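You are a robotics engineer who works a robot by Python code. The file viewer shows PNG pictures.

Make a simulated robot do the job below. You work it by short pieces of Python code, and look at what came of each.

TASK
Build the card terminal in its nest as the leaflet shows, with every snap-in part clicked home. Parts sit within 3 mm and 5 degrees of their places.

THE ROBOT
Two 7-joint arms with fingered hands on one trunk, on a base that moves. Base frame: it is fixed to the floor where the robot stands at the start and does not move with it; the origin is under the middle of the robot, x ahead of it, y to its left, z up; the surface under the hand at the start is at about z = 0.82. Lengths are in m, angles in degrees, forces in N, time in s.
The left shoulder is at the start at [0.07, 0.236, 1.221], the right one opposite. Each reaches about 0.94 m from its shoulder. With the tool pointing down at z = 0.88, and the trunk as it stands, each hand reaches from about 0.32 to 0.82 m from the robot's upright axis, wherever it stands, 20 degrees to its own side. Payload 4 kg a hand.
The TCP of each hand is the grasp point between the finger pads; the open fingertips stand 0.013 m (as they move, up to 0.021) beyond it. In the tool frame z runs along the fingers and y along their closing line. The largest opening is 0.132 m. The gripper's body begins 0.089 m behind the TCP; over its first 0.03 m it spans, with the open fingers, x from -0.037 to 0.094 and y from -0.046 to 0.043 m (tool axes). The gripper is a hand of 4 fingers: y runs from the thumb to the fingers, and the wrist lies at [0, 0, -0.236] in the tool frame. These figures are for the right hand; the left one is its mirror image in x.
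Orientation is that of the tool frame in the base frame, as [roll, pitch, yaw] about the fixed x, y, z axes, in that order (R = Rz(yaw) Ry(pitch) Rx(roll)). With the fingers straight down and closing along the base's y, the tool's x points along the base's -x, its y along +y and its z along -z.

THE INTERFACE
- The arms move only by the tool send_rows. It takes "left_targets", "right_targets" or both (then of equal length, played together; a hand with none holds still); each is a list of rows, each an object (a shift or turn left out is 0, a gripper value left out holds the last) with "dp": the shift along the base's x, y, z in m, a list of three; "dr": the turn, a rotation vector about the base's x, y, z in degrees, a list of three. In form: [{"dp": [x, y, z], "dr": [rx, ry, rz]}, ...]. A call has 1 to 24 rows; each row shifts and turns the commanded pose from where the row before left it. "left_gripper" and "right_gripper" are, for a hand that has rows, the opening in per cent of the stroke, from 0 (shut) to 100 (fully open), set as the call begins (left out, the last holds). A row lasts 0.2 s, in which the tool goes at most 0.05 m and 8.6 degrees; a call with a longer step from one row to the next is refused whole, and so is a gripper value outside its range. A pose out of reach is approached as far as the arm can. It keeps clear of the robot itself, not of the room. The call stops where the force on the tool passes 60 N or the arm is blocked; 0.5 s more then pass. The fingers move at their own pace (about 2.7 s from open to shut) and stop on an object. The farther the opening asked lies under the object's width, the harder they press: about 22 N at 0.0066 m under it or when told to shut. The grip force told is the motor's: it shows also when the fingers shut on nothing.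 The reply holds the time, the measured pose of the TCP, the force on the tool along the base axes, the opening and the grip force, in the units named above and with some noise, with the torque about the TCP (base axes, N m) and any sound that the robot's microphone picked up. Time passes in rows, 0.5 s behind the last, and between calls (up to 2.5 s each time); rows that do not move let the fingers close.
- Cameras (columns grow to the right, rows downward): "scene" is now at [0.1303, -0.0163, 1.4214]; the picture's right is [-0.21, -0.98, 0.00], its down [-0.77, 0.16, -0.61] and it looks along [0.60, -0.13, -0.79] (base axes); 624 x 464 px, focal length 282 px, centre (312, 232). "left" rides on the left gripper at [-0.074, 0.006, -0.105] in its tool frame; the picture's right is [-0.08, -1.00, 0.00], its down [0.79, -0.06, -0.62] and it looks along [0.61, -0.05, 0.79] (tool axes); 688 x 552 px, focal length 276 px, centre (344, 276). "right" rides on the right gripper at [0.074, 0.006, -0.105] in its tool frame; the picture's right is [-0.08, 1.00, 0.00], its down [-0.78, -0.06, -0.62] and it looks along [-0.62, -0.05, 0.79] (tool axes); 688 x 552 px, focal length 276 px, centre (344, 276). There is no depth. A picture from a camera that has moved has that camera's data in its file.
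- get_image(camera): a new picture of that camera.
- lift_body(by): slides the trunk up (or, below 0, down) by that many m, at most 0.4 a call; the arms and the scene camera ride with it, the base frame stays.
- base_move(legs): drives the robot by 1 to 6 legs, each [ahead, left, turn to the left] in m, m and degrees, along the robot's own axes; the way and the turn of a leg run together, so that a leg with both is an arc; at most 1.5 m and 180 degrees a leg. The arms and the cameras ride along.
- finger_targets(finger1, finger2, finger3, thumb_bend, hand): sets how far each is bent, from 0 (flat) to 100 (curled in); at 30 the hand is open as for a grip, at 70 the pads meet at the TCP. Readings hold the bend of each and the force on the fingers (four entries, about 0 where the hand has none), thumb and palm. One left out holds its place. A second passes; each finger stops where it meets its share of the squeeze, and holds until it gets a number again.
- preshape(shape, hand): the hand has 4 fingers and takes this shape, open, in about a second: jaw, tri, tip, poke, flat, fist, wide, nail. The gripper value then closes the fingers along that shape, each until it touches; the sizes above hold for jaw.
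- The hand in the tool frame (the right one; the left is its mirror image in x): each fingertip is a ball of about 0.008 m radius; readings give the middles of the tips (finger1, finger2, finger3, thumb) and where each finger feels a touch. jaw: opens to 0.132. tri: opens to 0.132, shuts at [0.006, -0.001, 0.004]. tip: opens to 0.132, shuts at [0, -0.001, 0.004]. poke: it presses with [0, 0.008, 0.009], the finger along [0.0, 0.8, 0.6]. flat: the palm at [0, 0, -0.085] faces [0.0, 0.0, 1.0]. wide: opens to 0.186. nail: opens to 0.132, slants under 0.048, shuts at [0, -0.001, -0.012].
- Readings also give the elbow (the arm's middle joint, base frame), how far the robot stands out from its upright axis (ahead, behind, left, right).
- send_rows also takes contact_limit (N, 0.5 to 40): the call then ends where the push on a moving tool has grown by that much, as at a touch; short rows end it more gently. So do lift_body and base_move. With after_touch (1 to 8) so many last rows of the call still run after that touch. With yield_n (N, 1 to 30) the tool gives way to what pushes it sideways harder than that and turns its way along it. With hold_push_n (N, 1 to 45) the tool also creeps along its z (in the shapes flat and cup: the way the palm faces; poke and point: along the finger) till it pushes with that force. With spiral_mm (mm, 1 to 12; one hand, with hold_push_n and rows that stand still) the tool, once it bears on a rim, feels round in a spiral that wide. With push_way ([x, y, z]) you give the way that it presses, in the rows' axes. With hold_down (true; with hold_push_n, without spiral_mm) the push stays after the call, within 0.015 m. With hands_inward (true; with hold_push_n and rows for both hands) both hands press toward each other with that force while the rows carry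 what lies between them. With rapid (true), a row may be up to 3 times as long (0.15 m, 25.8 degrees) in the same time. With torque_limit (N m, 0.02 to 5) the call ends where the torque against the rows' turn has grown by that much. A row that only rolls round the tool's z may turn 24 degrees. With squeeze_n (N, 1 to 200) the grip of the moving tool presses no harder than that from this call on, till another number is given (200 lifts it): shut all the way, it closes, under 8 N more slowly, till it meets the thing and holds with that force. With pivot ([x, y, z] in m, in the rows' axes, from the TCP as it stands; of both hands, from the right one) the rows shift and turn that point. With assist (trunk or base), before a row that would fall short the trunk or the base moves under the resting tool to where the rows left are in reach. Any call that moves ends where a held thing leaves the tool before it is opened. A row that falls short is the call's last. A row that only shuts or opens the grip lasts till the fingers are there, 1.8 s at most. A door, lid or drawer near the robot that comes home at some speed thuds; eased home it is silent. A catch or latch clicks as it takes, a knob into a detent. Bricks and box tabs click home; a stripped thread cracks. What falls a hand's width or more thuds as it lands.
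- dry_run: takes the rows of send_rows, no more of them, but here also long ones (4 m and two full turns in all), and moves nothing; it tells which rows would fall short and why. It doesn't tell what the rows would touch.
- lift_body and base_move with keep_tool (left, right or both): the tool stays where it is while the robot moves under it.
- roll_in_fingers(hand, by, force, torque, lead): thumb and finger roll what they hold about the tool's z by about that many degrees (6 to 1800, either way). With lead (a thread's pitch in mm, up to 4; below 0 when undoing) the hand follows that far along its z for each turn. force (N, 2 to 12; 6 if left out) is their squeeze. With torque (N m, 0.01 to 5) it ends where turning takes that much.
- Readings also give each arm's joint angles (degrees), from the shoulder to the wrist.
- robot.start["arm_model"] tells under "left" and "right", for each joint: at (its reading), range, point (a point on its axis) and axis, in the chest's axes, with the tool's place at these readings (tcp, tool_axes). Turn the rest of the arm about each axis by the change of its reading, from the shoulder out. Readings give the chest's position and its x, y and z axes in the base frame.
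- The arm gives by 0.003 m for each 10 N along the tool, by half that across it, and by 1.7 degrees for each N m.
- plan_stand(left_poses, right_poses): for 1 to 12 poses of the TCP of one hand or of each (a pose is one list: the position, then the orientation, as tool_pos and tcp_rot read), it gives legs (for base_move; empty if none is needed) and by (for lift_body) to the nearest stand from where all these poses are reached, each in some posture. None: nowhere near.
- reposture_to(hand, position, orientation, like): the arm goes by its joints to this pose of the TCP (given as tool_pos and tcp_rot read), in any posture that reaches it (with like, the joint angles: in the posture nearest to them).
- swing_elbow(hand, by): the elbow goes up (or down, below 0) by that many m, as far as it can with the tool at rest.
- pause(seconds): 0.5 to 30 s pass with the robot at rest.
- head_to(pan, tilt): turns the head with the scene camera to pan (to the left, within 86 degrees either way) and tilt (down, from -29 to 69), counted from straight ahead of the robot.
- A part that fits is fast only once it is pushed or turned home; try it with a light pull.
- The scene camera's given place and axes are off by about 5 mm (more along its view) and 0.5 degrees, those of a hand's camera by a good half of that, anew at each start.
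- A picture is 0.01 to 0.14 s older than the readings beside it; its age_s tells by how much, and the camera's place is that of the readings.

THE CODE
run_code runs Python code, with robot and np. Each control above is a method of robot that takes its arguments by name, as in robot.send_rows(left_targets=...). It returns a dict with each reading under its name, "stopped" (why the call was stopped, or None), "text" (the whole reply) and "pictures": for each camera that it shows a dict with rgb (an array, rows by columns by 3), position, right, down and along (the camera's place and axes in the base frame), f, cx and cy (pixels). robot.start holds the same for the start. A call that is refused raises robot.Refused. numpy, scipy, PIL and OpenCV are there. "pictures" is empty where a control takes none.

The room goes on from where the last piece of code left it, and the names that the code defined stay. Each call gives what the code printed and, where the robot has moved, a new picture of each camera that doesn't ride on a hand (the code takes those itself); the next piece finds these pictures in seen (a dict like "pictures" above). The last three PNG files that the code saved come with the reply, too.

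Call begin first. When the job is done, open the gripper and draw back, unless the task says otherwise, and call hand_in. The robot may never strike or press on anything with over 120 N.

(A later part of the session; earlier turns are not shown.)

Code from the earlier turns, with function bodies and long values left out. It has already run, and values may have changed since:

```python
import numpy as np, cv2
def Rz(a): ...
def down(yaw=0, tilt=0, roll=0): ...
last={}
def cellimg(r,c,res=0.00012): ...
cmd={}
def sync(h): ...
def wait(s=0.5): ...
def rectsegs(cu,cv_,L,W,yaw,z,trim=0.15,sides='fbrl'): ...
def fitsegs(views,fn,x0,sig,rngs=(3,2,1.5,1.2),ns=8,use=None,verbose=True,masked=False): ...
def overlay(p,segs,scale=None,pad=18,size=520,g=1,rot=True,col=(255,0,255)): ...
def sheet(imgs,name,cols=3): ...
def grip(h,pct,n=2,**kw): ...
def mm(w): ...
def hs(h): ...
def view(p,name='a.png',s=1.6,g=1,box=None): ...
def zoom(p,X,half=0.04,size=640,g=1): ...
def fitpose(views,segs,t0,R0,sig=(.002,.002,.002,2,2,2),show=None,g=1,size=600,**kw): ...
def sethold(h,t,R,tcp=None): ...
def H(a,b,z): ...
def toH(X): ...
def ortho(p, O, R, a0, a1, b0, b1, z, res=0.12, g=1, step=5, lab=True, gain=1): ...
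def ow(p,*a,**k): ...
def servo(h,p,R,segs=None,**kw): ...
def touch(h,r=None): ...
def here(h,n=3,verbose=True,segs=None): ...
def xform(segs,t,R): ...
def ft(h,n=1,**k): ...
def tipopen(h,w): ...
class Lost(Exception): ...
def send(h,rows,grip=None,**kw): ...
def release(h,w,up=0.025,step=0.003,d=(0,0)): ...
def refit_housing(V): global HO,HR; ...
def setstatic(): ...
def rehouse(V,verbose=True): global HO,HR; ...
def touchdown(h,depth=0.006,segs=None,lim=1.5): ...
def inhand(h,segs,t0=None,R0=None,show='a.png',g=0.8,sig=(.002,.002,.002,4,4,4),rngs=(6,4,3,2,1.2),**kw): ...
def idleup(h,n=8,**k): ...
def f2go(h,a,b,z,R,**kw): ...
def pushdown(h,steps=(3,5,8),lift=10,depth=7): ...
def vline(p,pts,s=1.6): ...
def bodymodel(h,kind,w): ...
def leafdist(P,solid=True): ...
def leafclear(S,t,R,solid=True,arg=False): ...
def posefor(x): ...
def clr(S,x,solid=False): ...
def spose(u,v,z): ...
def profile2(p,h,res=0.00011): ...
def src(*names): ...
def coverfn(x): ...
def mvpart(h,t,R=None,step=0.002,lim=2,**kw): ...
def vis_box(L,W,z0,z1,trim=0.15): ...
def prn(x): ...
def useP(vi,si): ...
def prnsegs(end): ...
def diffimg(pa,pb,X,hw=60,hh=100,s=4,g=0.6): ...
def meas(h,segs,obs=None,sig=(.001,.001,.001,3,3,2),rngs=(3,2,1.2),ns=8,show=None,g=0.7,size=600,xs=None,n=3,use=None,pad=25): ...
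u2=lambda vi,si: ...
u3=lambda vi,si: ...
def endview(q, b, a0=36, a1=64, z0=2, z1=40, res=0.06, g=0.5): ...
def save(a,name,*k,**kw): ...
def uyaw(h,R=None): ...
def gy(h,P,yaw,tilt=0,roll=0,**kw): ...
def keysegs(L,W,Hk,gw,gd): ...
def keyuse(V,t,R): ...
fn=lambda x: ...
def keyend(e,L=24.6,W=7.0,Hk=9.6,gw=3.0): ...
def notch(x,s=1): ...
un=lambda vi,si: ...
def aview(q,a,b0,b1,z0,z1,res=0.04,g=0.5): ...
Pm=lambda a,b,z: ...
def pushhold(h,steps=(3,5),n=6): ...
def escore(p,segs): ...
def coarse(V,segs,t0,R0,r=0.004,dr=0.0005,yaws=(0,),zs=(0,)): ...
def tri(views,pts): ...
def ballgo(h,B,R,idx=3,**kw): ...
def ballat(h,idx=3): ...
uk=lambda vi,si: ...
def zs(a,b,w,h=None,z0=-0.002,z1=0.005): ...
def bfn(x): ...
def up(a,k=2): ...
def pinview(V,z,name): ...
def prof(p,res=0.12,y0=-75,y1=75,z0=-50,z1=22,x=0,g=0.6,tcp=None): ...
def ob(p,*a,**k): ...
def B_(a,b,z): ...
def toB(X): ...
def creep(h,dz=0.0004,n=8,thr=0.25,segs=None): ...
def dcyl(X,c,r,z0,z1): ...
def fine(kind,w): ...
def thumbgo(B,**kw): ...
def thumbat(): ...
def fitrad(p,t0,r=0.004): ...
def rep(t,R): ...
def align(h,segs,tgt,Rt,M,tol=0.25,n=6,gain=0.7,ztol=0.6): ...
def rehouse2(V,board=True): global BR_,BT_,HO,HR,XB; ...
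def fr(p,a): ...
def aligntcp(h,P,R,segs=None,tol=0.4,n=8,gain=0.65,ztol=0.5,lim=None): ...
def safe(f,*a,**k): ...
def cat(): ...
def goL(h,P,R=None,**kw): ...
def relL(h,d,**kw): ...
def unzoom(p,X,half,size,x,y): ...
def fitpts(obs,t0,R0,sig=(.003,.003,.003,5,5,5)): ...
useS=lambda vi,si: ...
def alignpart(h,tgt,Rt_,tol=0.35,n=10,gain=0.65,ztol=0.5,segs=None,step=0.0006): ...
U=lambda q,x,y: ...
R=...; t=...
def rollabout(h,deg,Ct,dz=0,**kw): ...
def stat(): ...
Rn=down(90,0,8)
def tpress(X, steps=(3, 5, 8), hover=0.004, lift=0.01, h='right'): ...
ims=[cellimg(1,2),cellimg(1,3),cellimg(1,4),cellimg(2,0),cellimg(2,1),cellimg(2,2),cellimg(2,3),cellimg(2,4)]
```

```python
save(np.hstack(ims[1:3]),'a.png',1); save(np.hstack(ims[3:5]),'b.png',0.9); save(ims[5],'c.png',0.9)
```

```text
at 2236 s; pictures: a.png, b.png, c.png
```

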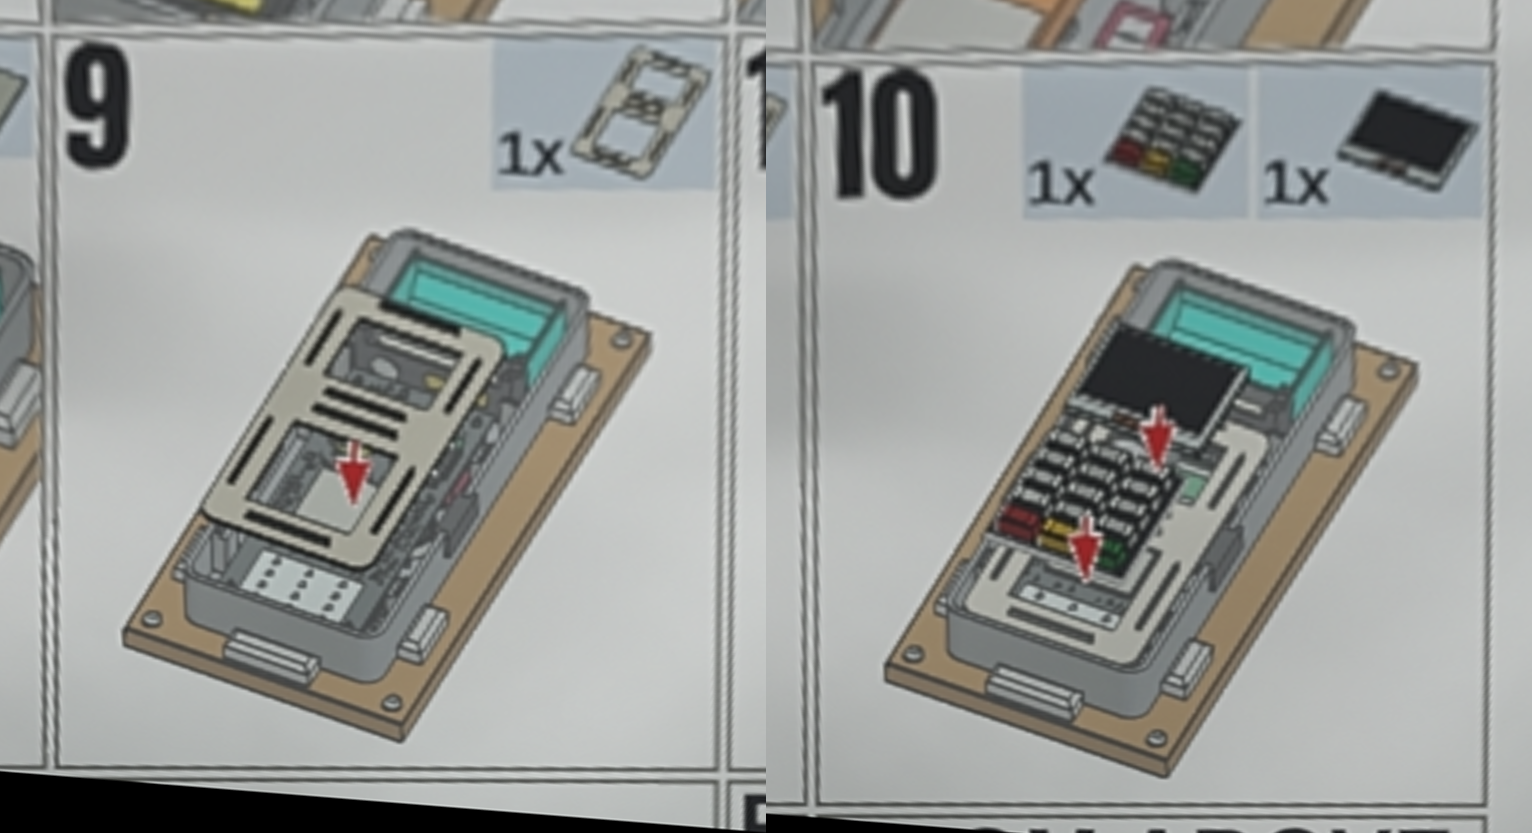

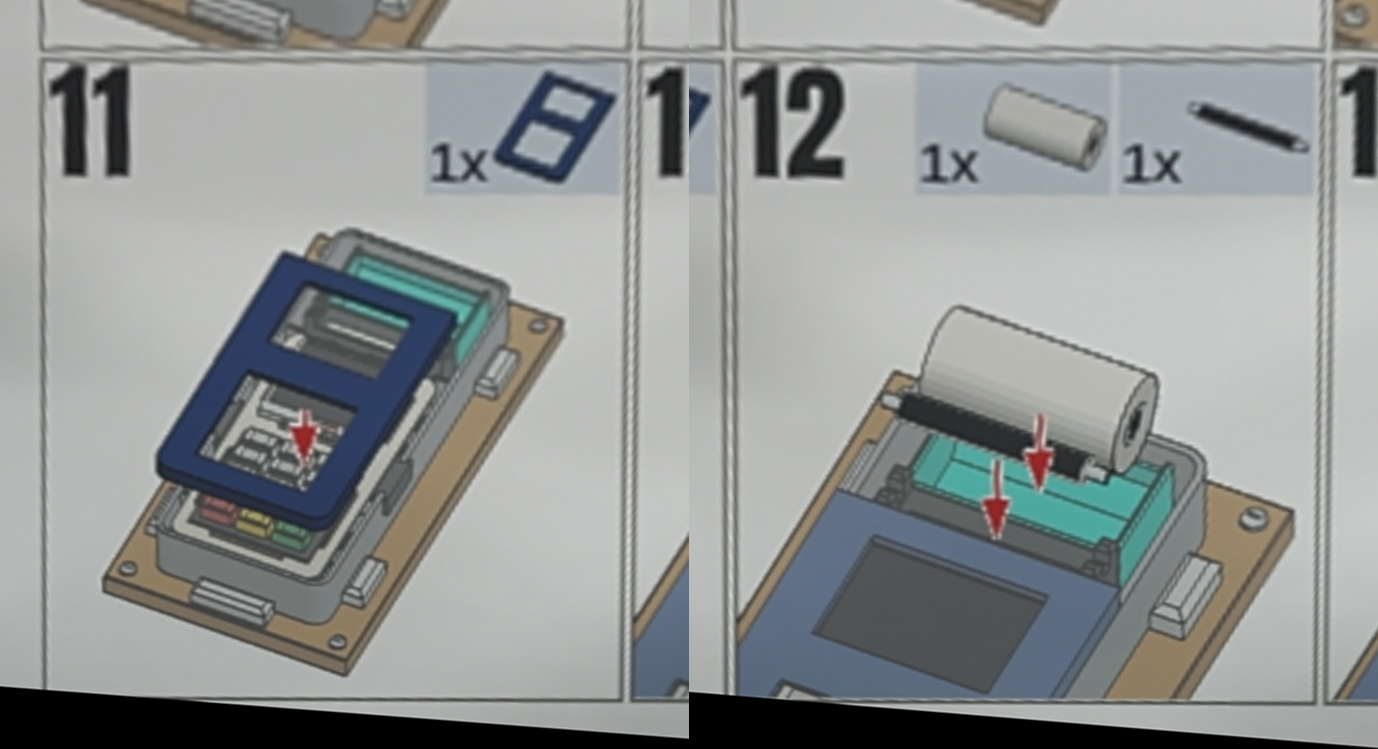

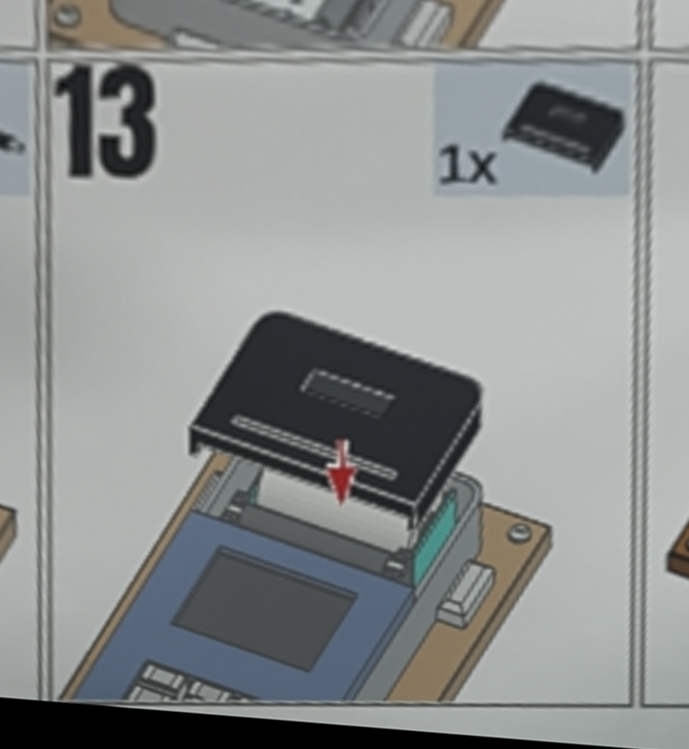

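```python
goL('left',[0.62,0.27,0.93],down(90))
VF=[]
for P,y in [([0.74,0.33,0.90],90),([0.80,0.29,0.90],90),([0.72,0.37,0.905],90)]:
    goL('left',P,down(y)); wait(0.5); VF.append(here('left',4))
save(np.hstack([ow(p,670,850,225,420,832,res=0.27,step=10) for p in VF[:2]]),'a.png',1)
view(VF[0],'b.png',1.6)
```

```text
left loc: pts 2/8 edges 0 corr [-0.3  0.  -0.1] sd [0.43 0.41 0.48] tcp [0.7411 0.3288 0.9005] [-0.1 -0.  90.2]
left loc: pts 3/4 edges 0 corr [-0.1  0.  -0.1] sd [0.34 0.33 0.48] tcp [0.799  0.2898 0.8994] [ 0.   0.1 89.6]
left loc: pts 5/10 edges 0 corr [ 0.3  0.4 -0.1] sd [0.44 0.36 0.49] tcp [0.7198 0.3688 0.9052] [-0. -0. 90.]
at 2244 s; pictures: scene, a.png, b.png
```

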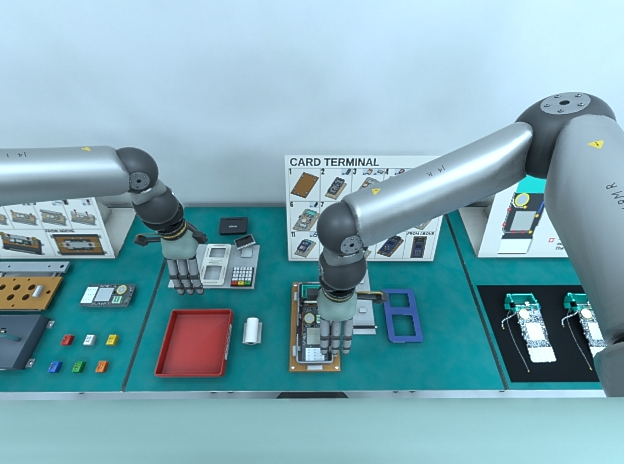

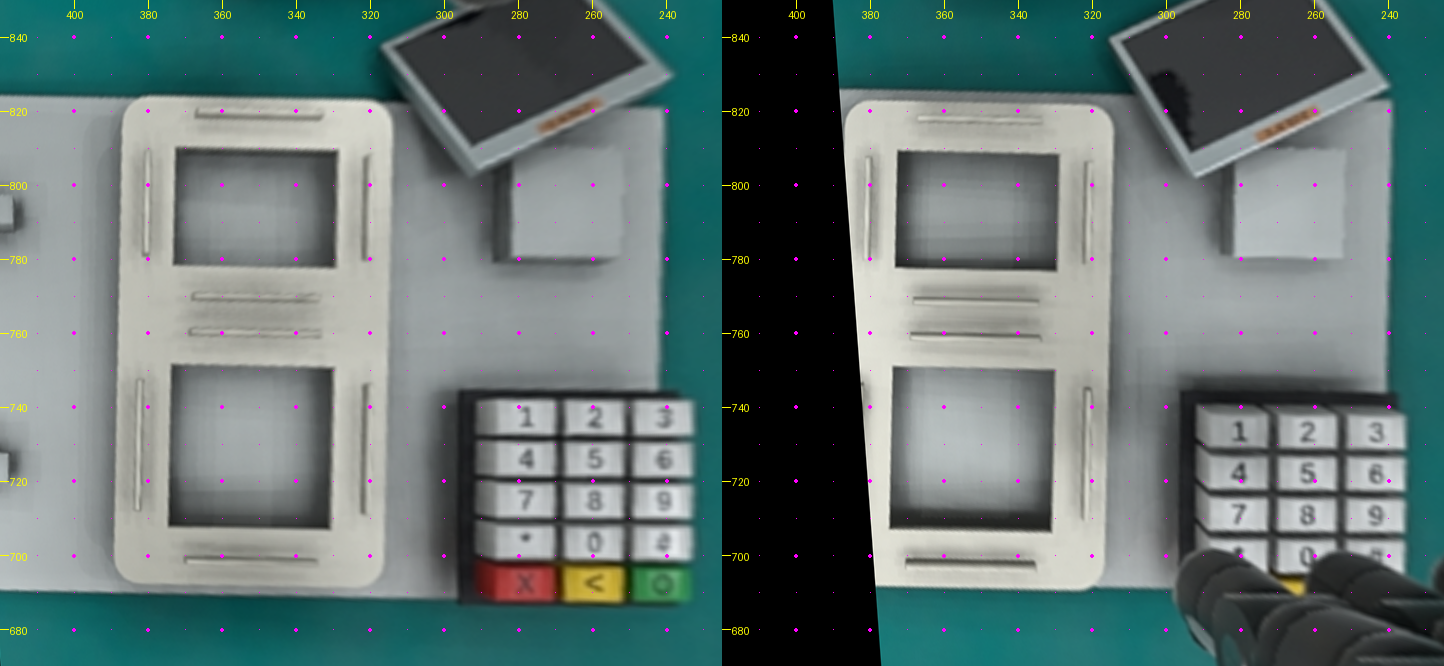

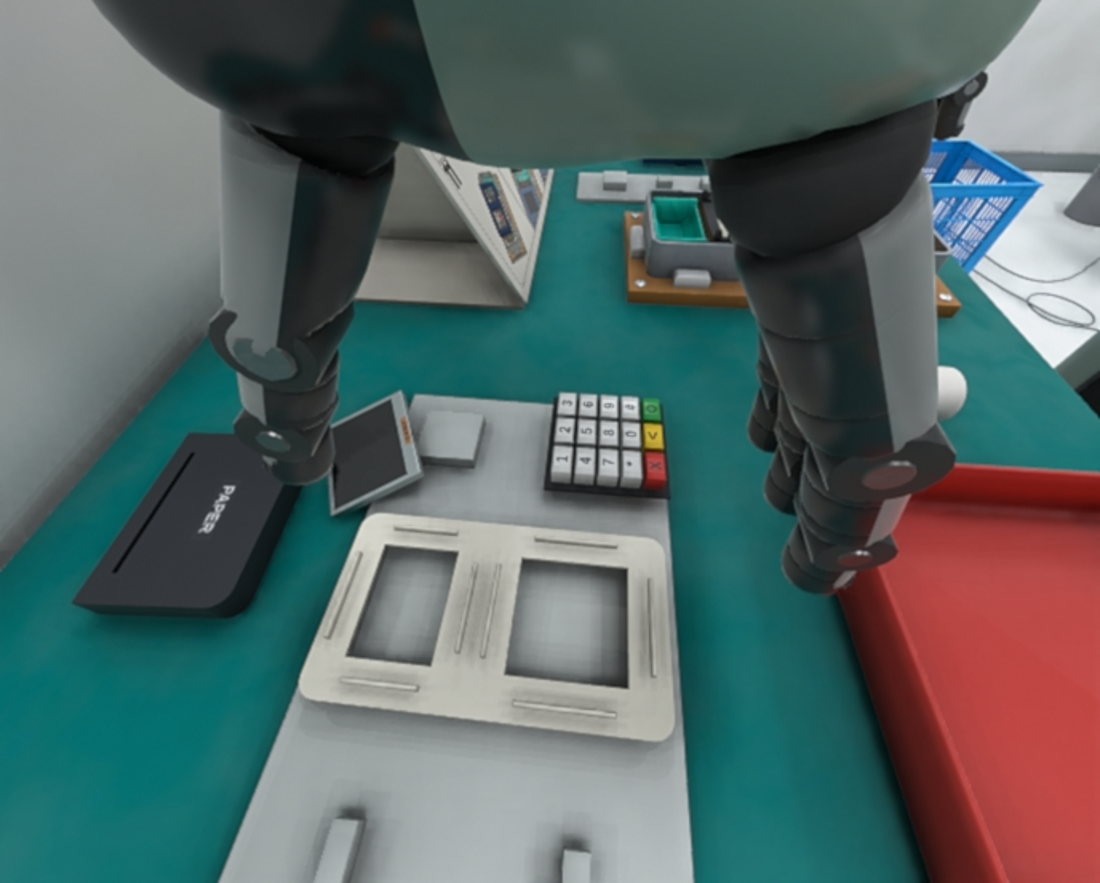

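```python
for P,y in [([0.70,0.345,0.875],90),([0.78,0.345,0.875],90)]:
    goL('left',P,down(y)); wait(0.5); VF.append(here('left',4))
def framesegs(x):
    cu,cv_,yaw,z,L,W,a1,L1,W1,a2,L2,W2=x; R=Rz(yaw)
    c1=np.array([cu,cv_,0])+R@[a1,0,0]; c2=np.array([cu,cv_,0])+R@[a2,0,0]
    return rectsegs(cu,cv_,L,W,yaw,z,0.15)+rectsegs(c1[0],c1[1],L1,W1,yaw,z,0.1)+rectsegs(c2[0],c2[1],L2,W2,yaw,z,0.1)
xf=fitsegs(VF,framesegs,[0.7579,0.3516,-1.1,0.832,0.1318,0.0731,0.036,0.032,0.044,-0.0285,0.044,0.044],[.002,.002,2,.002]+[.002]*8)
sheet([overlay(p,framesegs(xf),size=520) for p in VF[:3]],'a.png')
save(np.hstack([zoom(VF[3],[0.73,0.352,0.832],0.05,750),zoom(VF[4],[0.785,0.352,0.832],0.05,750)]),'b.png',1)
```

```text
left loc: pts 6/8 edges 0 corr [-0.8 -0.3  0. ] sd [0.46 0.37 0.51] tcp [0.7014 0.3461 0.875 ] [ 0.1  0.  90. ]
left loc: pts 2/4 edges 0 corr [-0.1 -0.2 -0.1] sd [0.54 0.36 0.58] tcp [0.7795 0.3445 0.8763] [ 0.1  0.  90. ]
fit [ 0.75722  0.35205 -1.24434  0.83411  0.12958  0.07174  0.03573  0.03137  0.04328 -0.02782  0.04332  0.0433 ] sd [0.00003 0.00002 0.02934 0.00005 0.00008 0.00006 0.00004 0.00006 0.00006 0.00004 0.00006 0.00006] med|r| 0.20 n=441
at 2248 s; pictures: scene, a.png, b.png
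```

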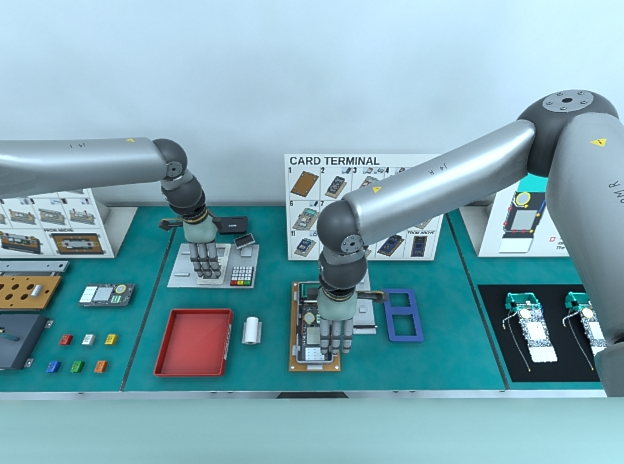

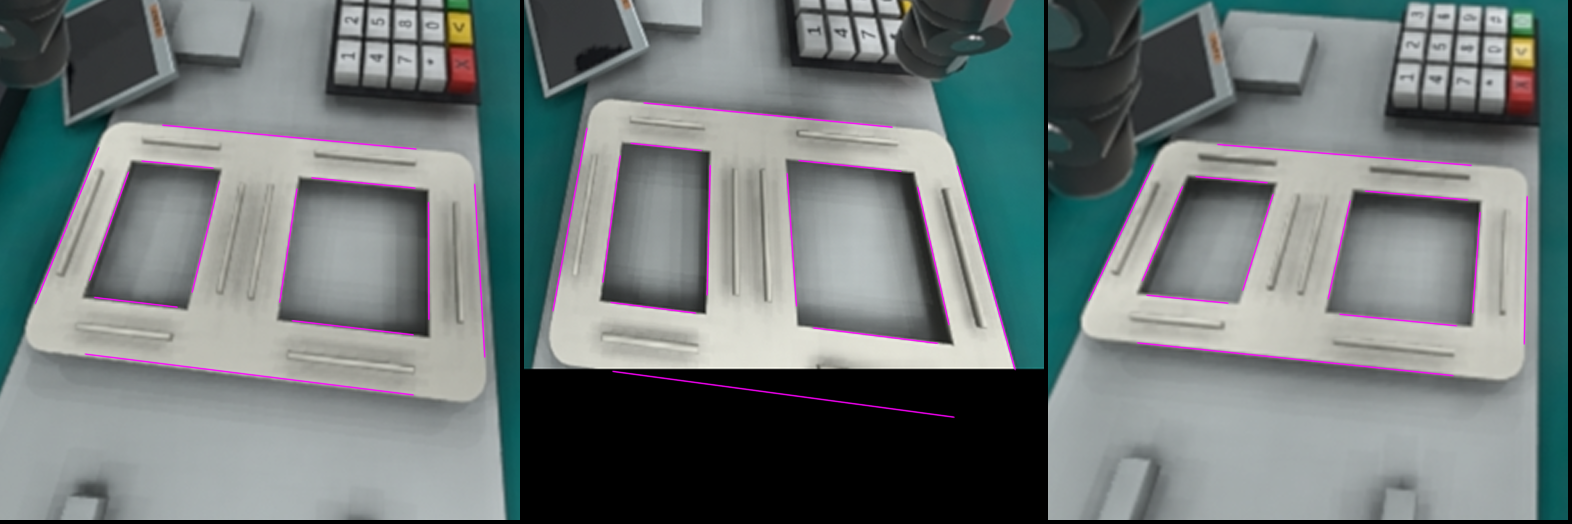

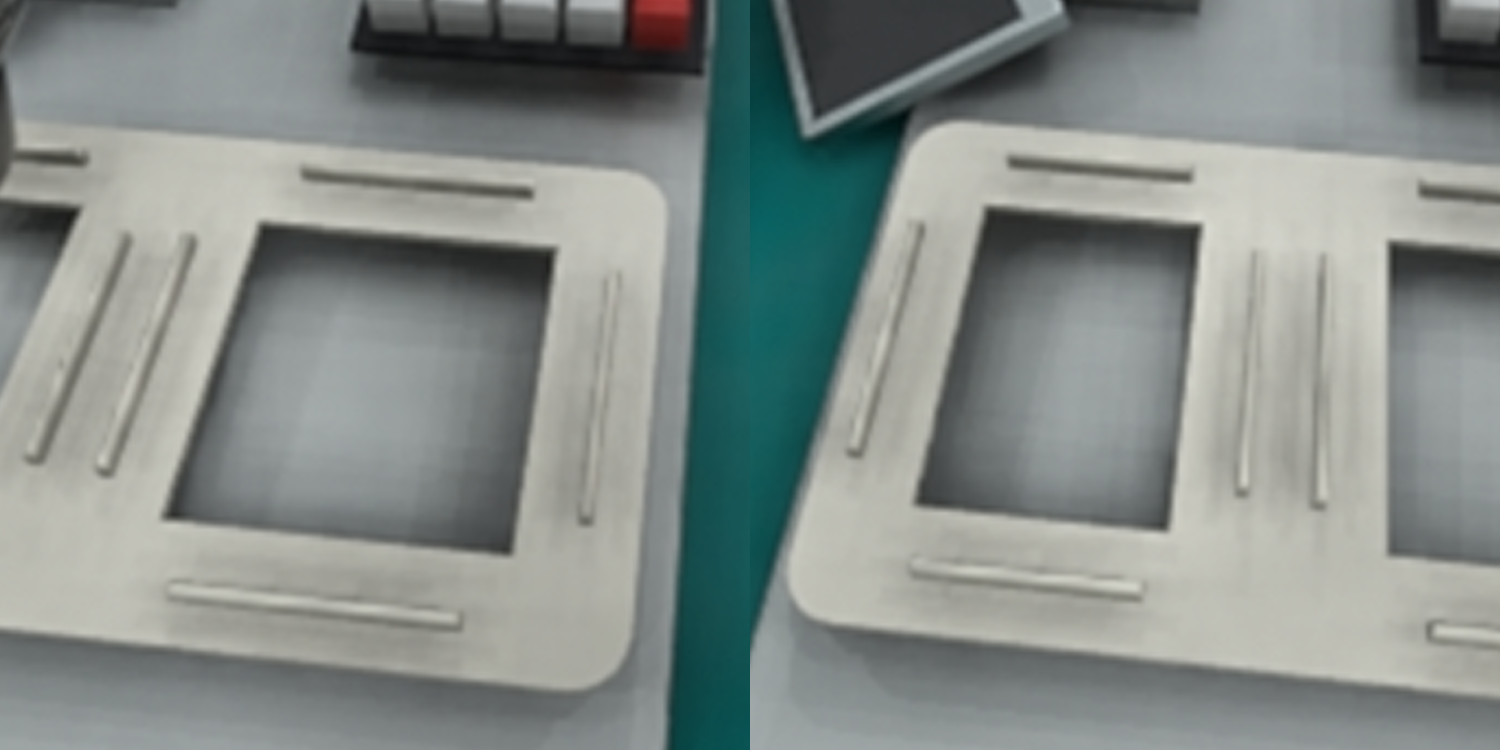

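```python
FT0=np.array([xf[0],xf[1],xf[3]]); FR0=Rz(xf[2])
FRM=rectsegs(0,0,xf[4],xf[5],0,0,0.15)+rectsegs(xf[6],0,xf[7],xf[8],0,0,0.1)+rectsegs(xf[9],0,xf[10],xf[11],0,0,0.1)
save(np.hstack([ortho(p,FT0,FR0,-68,68,-40,40,0,res=0.14) for p in (VF[3],VF[4])]),'a.png',1)
print([np.round(FR0.T@(p['position']-FT0)*1e3) for p in VF])
```

```text
[array([-26.,  51., 173.]), array([ 34.,  14., 171.]), array([-48.,  91., 177.]), array([-65.,  68., 147.]), array([ 13.,  68., 148.])]
at 2248 s; pictures: a.png
```

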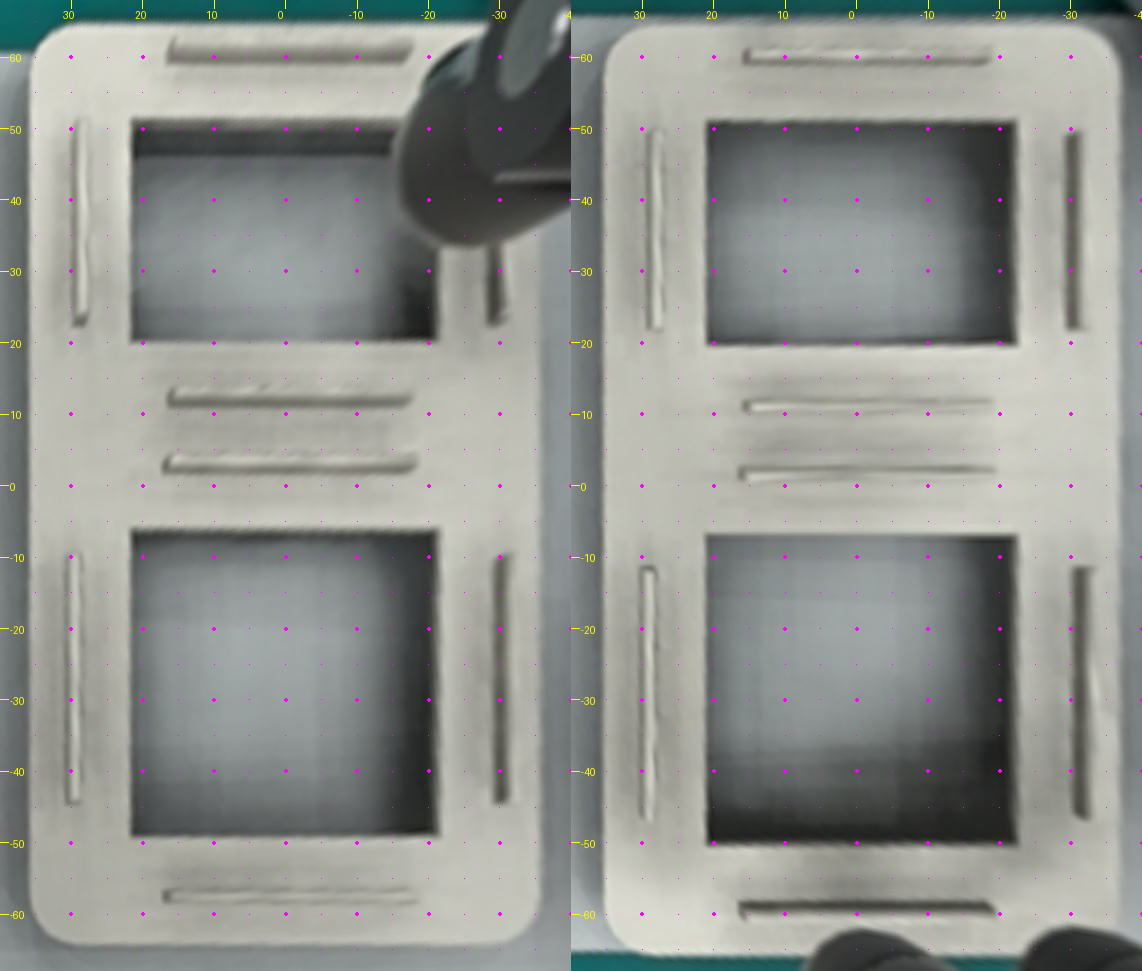

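```python
goL('left',[0.758,0.352,0.885],down(90+xf[2]))
grip('left',100,2,squeeze_n=5); tipopen('left',99); hs('left')
Rg=FR0@down(90); Pg=FT0+FR0@np.array([0.0011,0,0.0155])
FW=xform(FRM,FT0,FR0)
p=servo('left',Pg+[0,0,0.012],Rg,segs=FW)
goL('left',Pg+[0,0,0.005],Rg,step=0.003,contact_limit=1.5); wait(0.5); p=here('left',3,True,FW)
print((FR0.T@(cmd['left'][0]-Pg)*1e3).round(2)); hs('left')
view(p,'a.png',1.6)
```

```text
left tip w 0.0977 gf 0.1 ff [0.0, 0.0, 0.0, 0.1, 0.0, 0.0] tips [[-23.5, 103.0, -11.9], [0.0, 57.5, 5.2], [23.2, 96.4, -7.7], [-0.5, -57.6, 2.8]]
left loc: pts 2/6 edges 66 corr [ 1.  -0.7 -0.4] sd [0.08 0.1  0.17] tcp [0.7577 0.3522 0.8617] [-0.3   0.09 88.5 ]
left loc: pts 3/11 edges 65 corr [-0.   0.4  0.9] sd [0.08 0.09 0.15] tcp [0.7577 0.3515 0.8549] [ 0.1 -0.1 88.8]
[-0.57 -0.51  5.28]
    left tip w 0.0978 gf 0.0 ff [0.0, 0.1, 0.0, 0.0, 0.0, 0.0] tips [[-23.5, 103.0, -11.9], [0.0, 57.5, 5.2], [23.9, 98.1, -8.5], [-0.5, -57.6, 2.8]]
at 2258 s; pictures: scene, a.png
```

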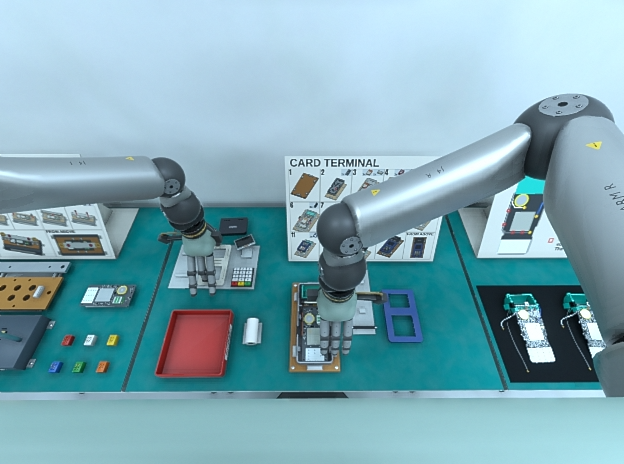

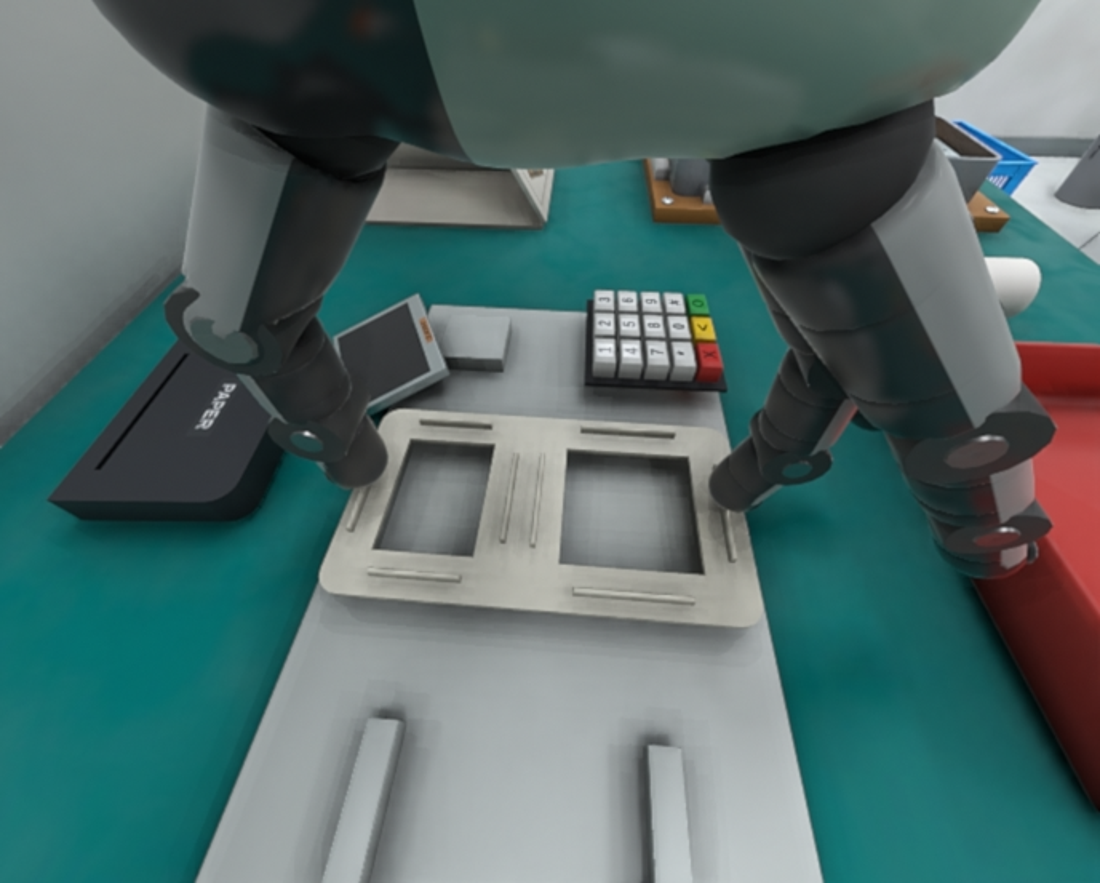

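```python
Rg=FR0@down(90,0,1.0)
aligntcp('left',Pg+[0,0,0.004],Rg,segs=FW,tol=0.4,n=4)
p=touchdown('left',0.009,FW,lim=1.0); hs('left')
print((FR0.T@(cmd['left'][0]-FT0)*1e3).round(2))
```

```text
aligned err [ 0.11 -0.   -0.3 ] after 1 [ 1.   -0.01 88.79]
   >> stopped in row 7 (left hand): the force on the tool changed by as much as was asked; the commanded pose now lies on the row's line, as far along as the tool got
stopped
    ['left_touch: [-, -, -, [-0.0001, -0.0598, 0.012]]']
   tcp above bench 30.9
    left tip w 0.0978 gf 0.1 ff [0.0, 0.1, 0.0, 0.0, 0.9, 0.0] tips [[-23.5, 103.0, -11.9], [0.0, 57.5, 5.2], [23.9, 98.1, -8.5], [0.3, -59.0, 3.3]]
[ 0.51  0.11 16.28]
at 2262 s; pictures: scene
```

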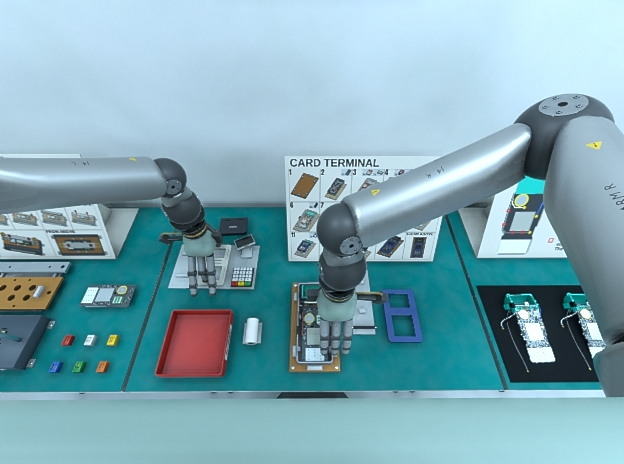

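```python
rollabout('left',-0.55,[0,-0.0598,0.012]); wait(0.5); hs('left'); touch('left')
r=send('left',[{'dp':[0,0,0]}]*6,hold_push_n=2,push_way=[0,0,-1]); touch('left',r); hs('left')
p=here('left',3,True,FW); print((FR0.T@(cmd['left'][0]-FT0)*1e3).round(2))
save(np.hstack([zoom(p,FT0+FR0@[0.06,0,0],0.025,600),zoom(p,FT0+FR0@[-0.058,0,0],0.025,600)]),'a.png',1)
```

```text
left tip w 0.0981 gf 0.1 ff [0.0, 0.0, 0.0, 0.1, 0.8, 0.0] tips [[-23.5, 103.0, -11.9], [0.0, 57.5, 5.2], [23.9, 98.1, -8.5], [0.3, -59.0, 3.3]]
    ['left_mean force: [-0.14, -0.02, 1.04]', 'left_touch: [-, -, -, [0.0004, -0.0619, 0.0123]]']
    ['left_mean force: [-0.27, -0.02, 1.9]', 'left_touch: [-, [0.0002, 0.0582, 0.0118], -, [-0.0002, -0.0607, 0.012]]']
    left tip w 0.0982 gf 0.0 ff [0.0, 0.5, 0.0, 0.0, 1.8, 0.0] tips [[-23.5, 103.0, -11.9], [0.1, 57.9, 5.6], [23.9, 98.1, -8.5], [0.3, -59.0, 3.3]]
left loc: pts 1/9 edges 62 corr [-1.2  0.5 -0.7] sd [0.08 0.1  0.16] tcp [0.7569 0.3523 0.8496] [ 0.22  0.09 88.83]
[-0.31  0.24 15.49]
at 2265 s; pictures: scene, a.png
```

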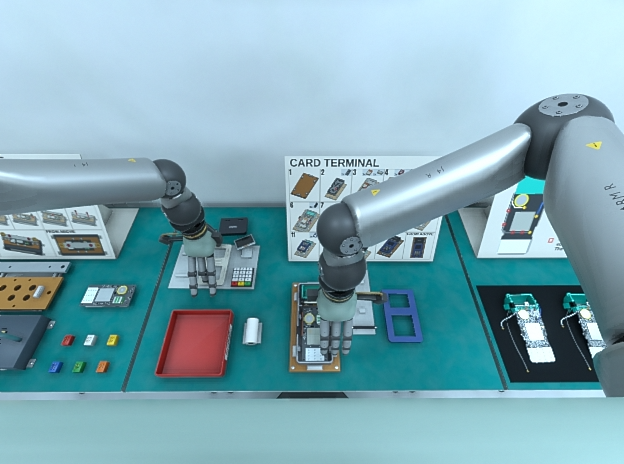

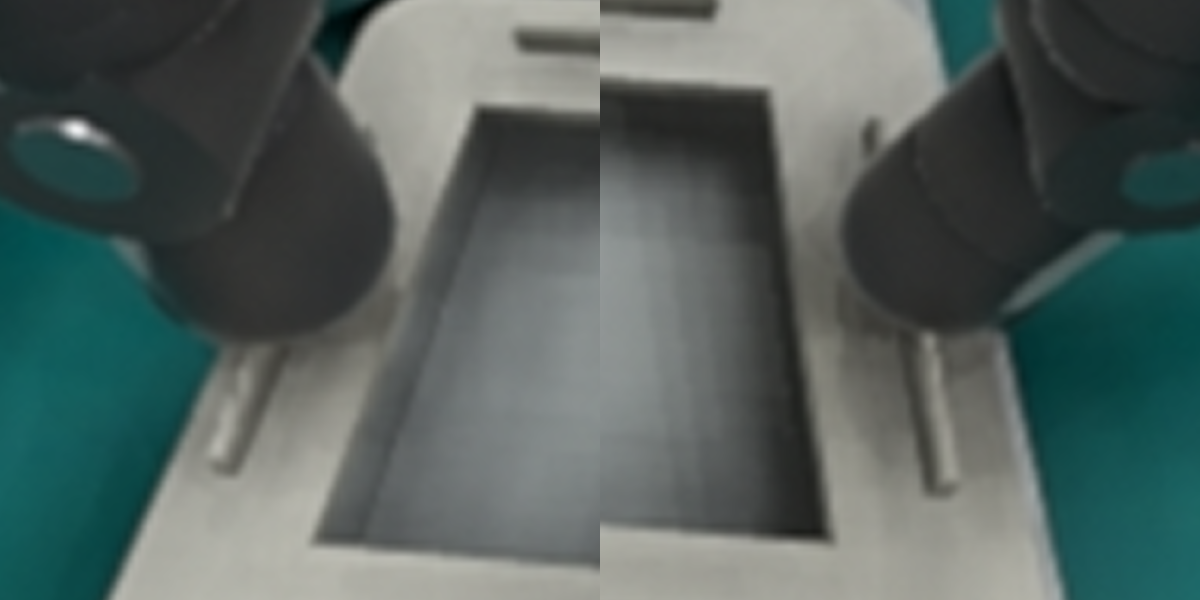

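```python
r=send('left',[{'dp':[0,0,0]}]*8,mm(78),squeeze_n=5,hold_push_n=2,push_way=[0,0,-1]); touch('left',r); hs('left')
r=send('left',[{'dp':[0,0,0]}]*6,hold_push_n=2,push_way=[0,0,-1]); touch('left',r); hs('left')
p=here('left',3,True); 
t,R=fitpose([p],FRM,FT0,FR0,sig=(.002,.002,.0002,.3,.3,2),show='a.png',size=800); sethold('left',t,R); print((FR0.T@(cmd['left'][0]-FT0)*1e3).round(2))
```

```text
['left_mean force: [-0.74, 0.03, 2.34]', 'left_touch: [-, [0.0004, 0.0573, 0.0131], -, [-0.0012, -0.0626, 0.0136]]']
    left tip w 0.092 gf 5.1 ff [0.0, 4.2, 0.0, 0.0, 4.0, 0.0] tips [[-22.9, 83.5, 0.3], [0.3, 54.0, 5.3], [23.1, 82.8, 0.7], [0.0, -58.0, 3.8]]
   >> stopped in row 4 (left hand): the held thing left the tool; the commanded pose is now the measured one
Traceback (most recent call last):
  File "code315", line 2, in <module>
    r=send('left',[{'dp':[0,0,0]}]*6,hold_push_n=2,push_way=[0,0,-1]); touch('left',r); hs('left')
  File "code56", line 7, in send
    if r['stopped'] and 'left the tool' in r['stopped']: sync(h); raise Lost(r['stopped'])
                                                                  ^^^^^^^^^^^^^^^^^^^^^^^^
Lost: stopped in row 4 (left hand): the held thing left the tool; the commanded pose is now the measured one
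at 2269 s; pictures: scene
```

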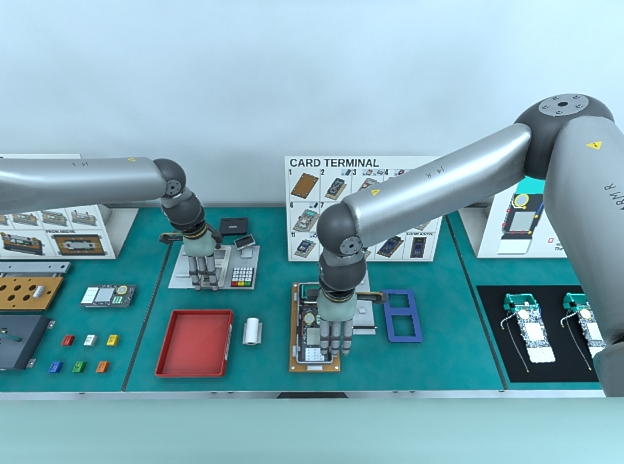

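```python
wait(0.5); hs('left'); touch('left')
p=here('left',3,True); view(p,'a.png',1.6)
t,R=fitpose([p],FRM,FT0,FR0,sig=(.002,.002,.0002,.3,.3,2),show='b.png',size=800); print((FR0.T@(cmd['left'][0]-FT0)*1e3).round(2))
```

```text
left tip w 0.0769 gf 0.0 ff [0.1, 0.1, 0.0, 0.0, 0.1, 0.0] tips [[-22.6, 98.0, -7.6], [-0.3, 46.0, 4.4], [22.4, 97.8, -9.3], [0.3, -47.8, 3.9]]
    ['left_mean force: [-0.1, 0.07, 0.6]']
left loc: pts 3/5 edges 0 corr [0.5 0.5 0.2] sd [0.54 0.46 0.5 ] tcp [0.7598 0.3515 0.8491] [ 0.4 -0.  88.7]
pose [0.7586 0.3519 0.8342] [ 0.72  0.13 -1.3 ] moved [ 1.4  -0.15  0.06] [ 0.73  0.11 -0.06]
[ 2.62 -0.5  14.94]
at 2270 s; pictures: scene, a.png, b.png
```

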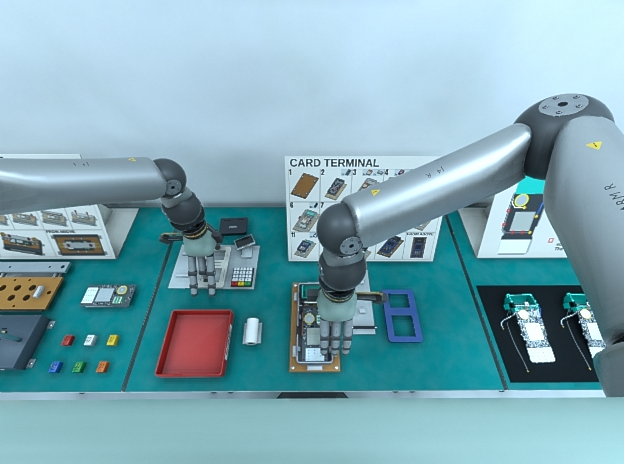

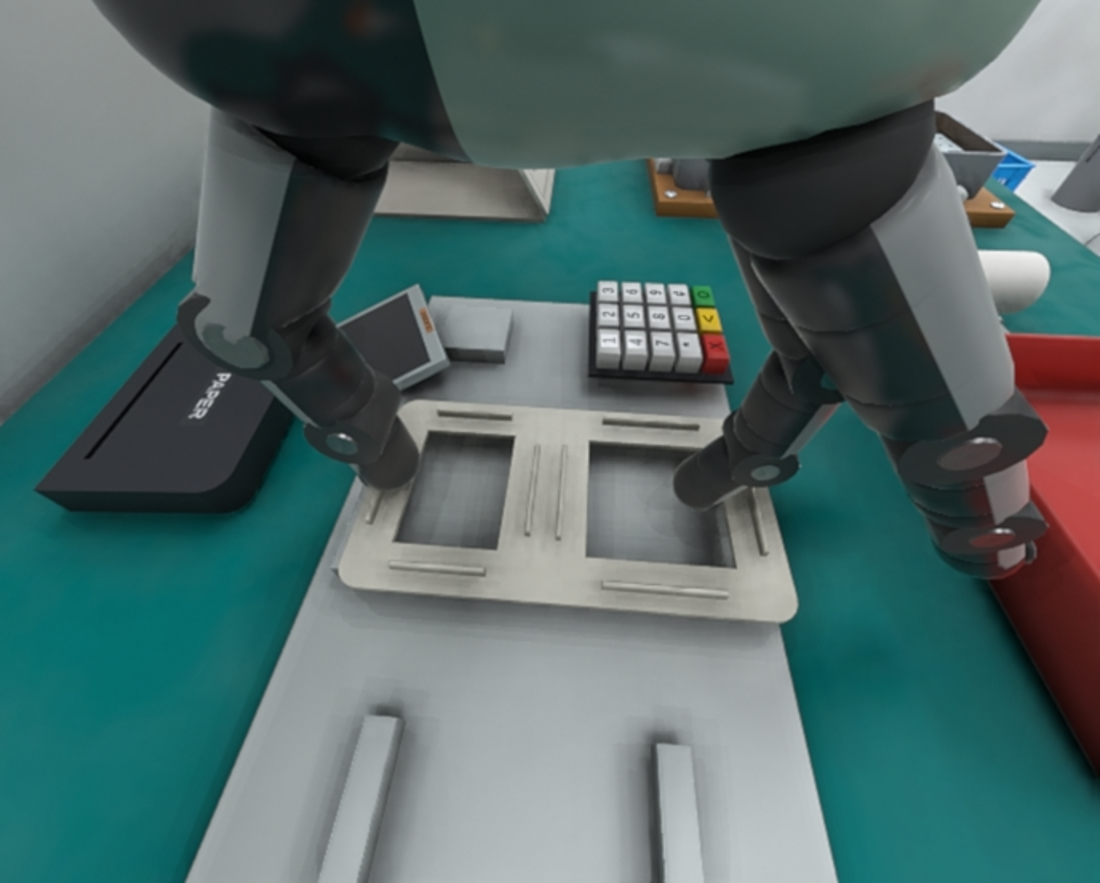

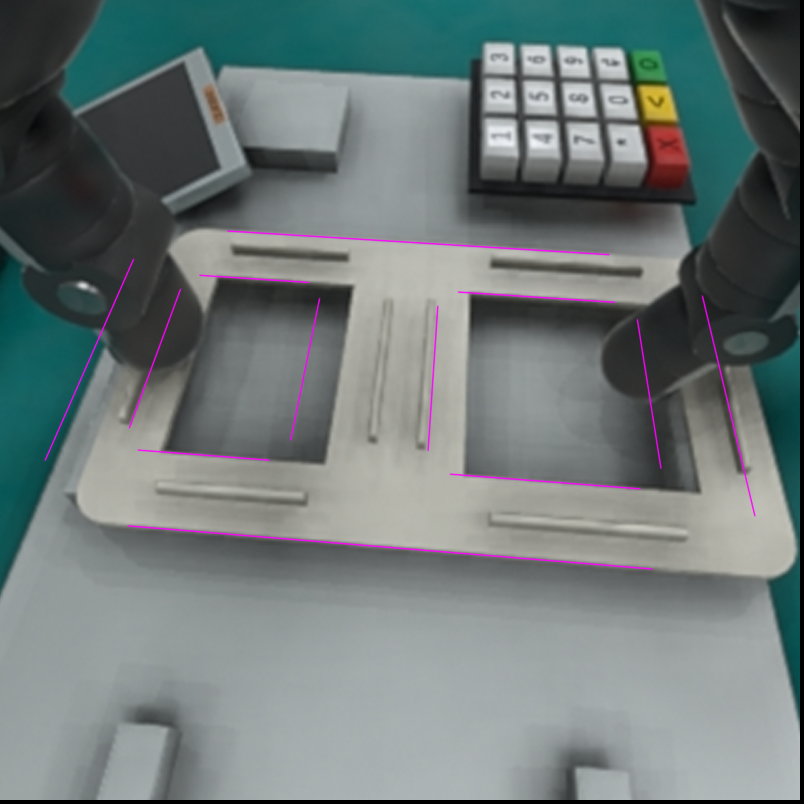

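```python
relL('left',[0.0012,0,0.001]); relL('left',[0,0,0.006],step=0.002); relL('left',[0,0,0.015]); wait(0.5)
tipopen('left',40)
p=here('left',3,True)
t,R=coarse([p],FRM,FT0+[-0.007,0,0],FR0,r=0.003,dr=0.001)
FT1,FR1=fitpose([p],FRM,t,R,sig=(.002,.002,.0003,.3,.3,2),show='b.png',size=900); hs('left')
```

```text
left loc: pts 2/6 edges 0 corr [ 0.7 -0.1  0.7] sd [0.52 0.47 0.56] tcp [0.7602 0.3519 0.8715] [ 0.39  0.   88.7 ]
pose [0.7514 0.3518 0.8331] [-0.04  0.1  -1.25] moved [ 0.15 -0.28 -1.05] [-0.04  0.11 -0.01]
    left tip w 0.0412 gf 0.0 ff [0.0, 0.0, 0.0, 0.0, 0.1, 0.0] tips [[-22.9, 99.3, -8.8], [0.2, 28.2, 5.3], [22.7, 100.7, -10.3], [-0.3, -29.7, 2.8]]
at 2275 s; pictures: scene, b.png
```

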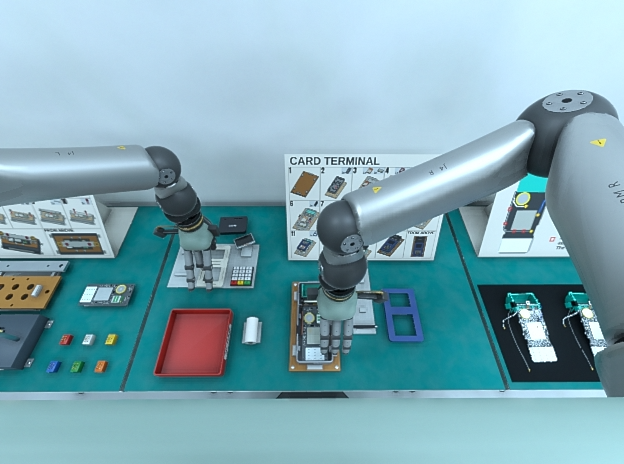

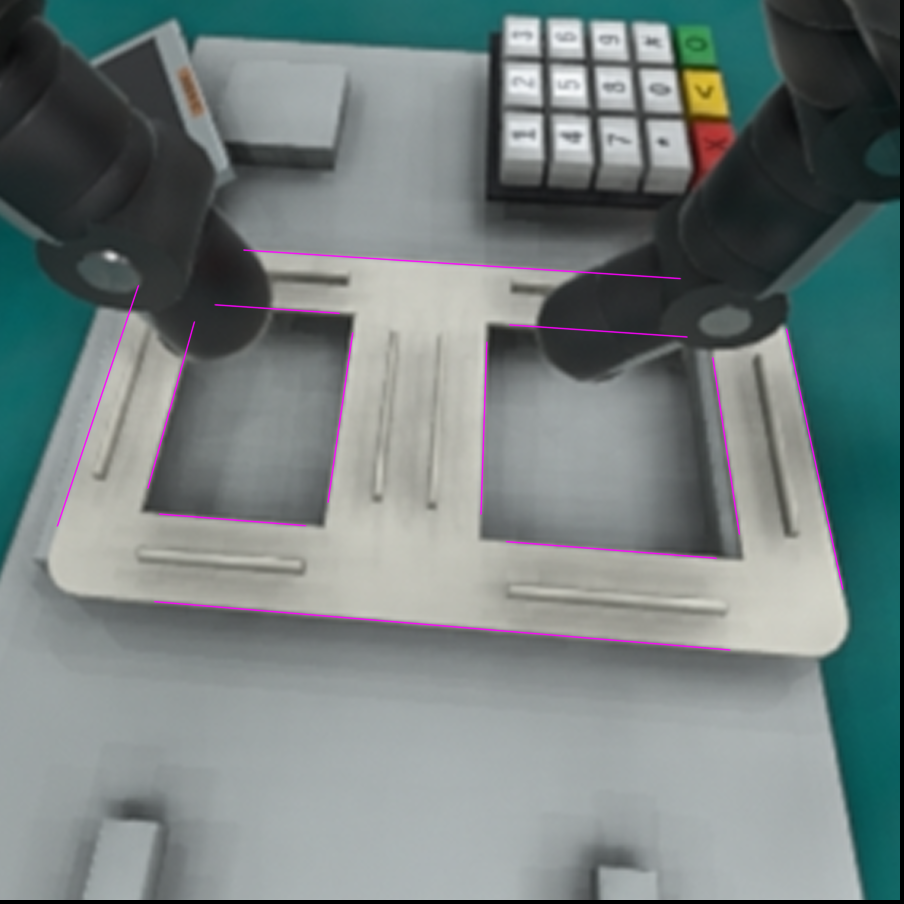

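```python
tipopen('left',33); hs('left')
FT1[2]=0.8337; FR1=Rz(-1.25); FW=xform(FRM,FT1,FR1)
Rg=FR1@down(90,0,2.5); Pg=FT1+FR1@np.array([0.0070+0.0005,0,0.0045])
aligntcp('left',Pg+[0,0,0.018],Rg,segs=FW,tol=0.5,n=4)
r=goL('left',Pg+[0,0,0.004],Rg,step=0.002,contact_limit=1.2); wait(0.5); p=here('left',3,True,FW)
print(r['ok'],(FR1.T@(cmd['left'][0]-Pg)*1e3).round(2)); hs('left')
save(zoom(p,Pg,0.05,800),'a.png',1)
```

```text
left tip w 0.0327 gf 0.1 ff [0.0, 0.0, 0.1, 0.0, 0.0, 0.0] tips [[-22.2, 103.1, -11.7], [-0.2, 24.3, 5.1], [22.9, 98.4, -8.4], [0.5, -25.7, 4.4]]
aligned err [ 0.32 -0.36 -0.22] after 3 [ 2.09  0.2  88.78]
left loc: pts 0/4 edges 63 corr [ 0.3 -1.  -0.7] sd [0.07 0.09 0.14] tcp [0.7586 0.3524 0.8425] [ 2.69 -0.21 88.78]
True [-0.24  0.77  4.35]
    left tip w 0.0328 gf 0.0 ff [0.0, 0.1, 0.0, 0.0, 0.1, 0.0] tips [[-22.2, 103.1, -11.7], [-0.2, 24.3, 5.1], [22.9, 98.4, -8.4], [0.5, -25.7, 4.4]]
at 2290 s; pictures: scene, a.png
```

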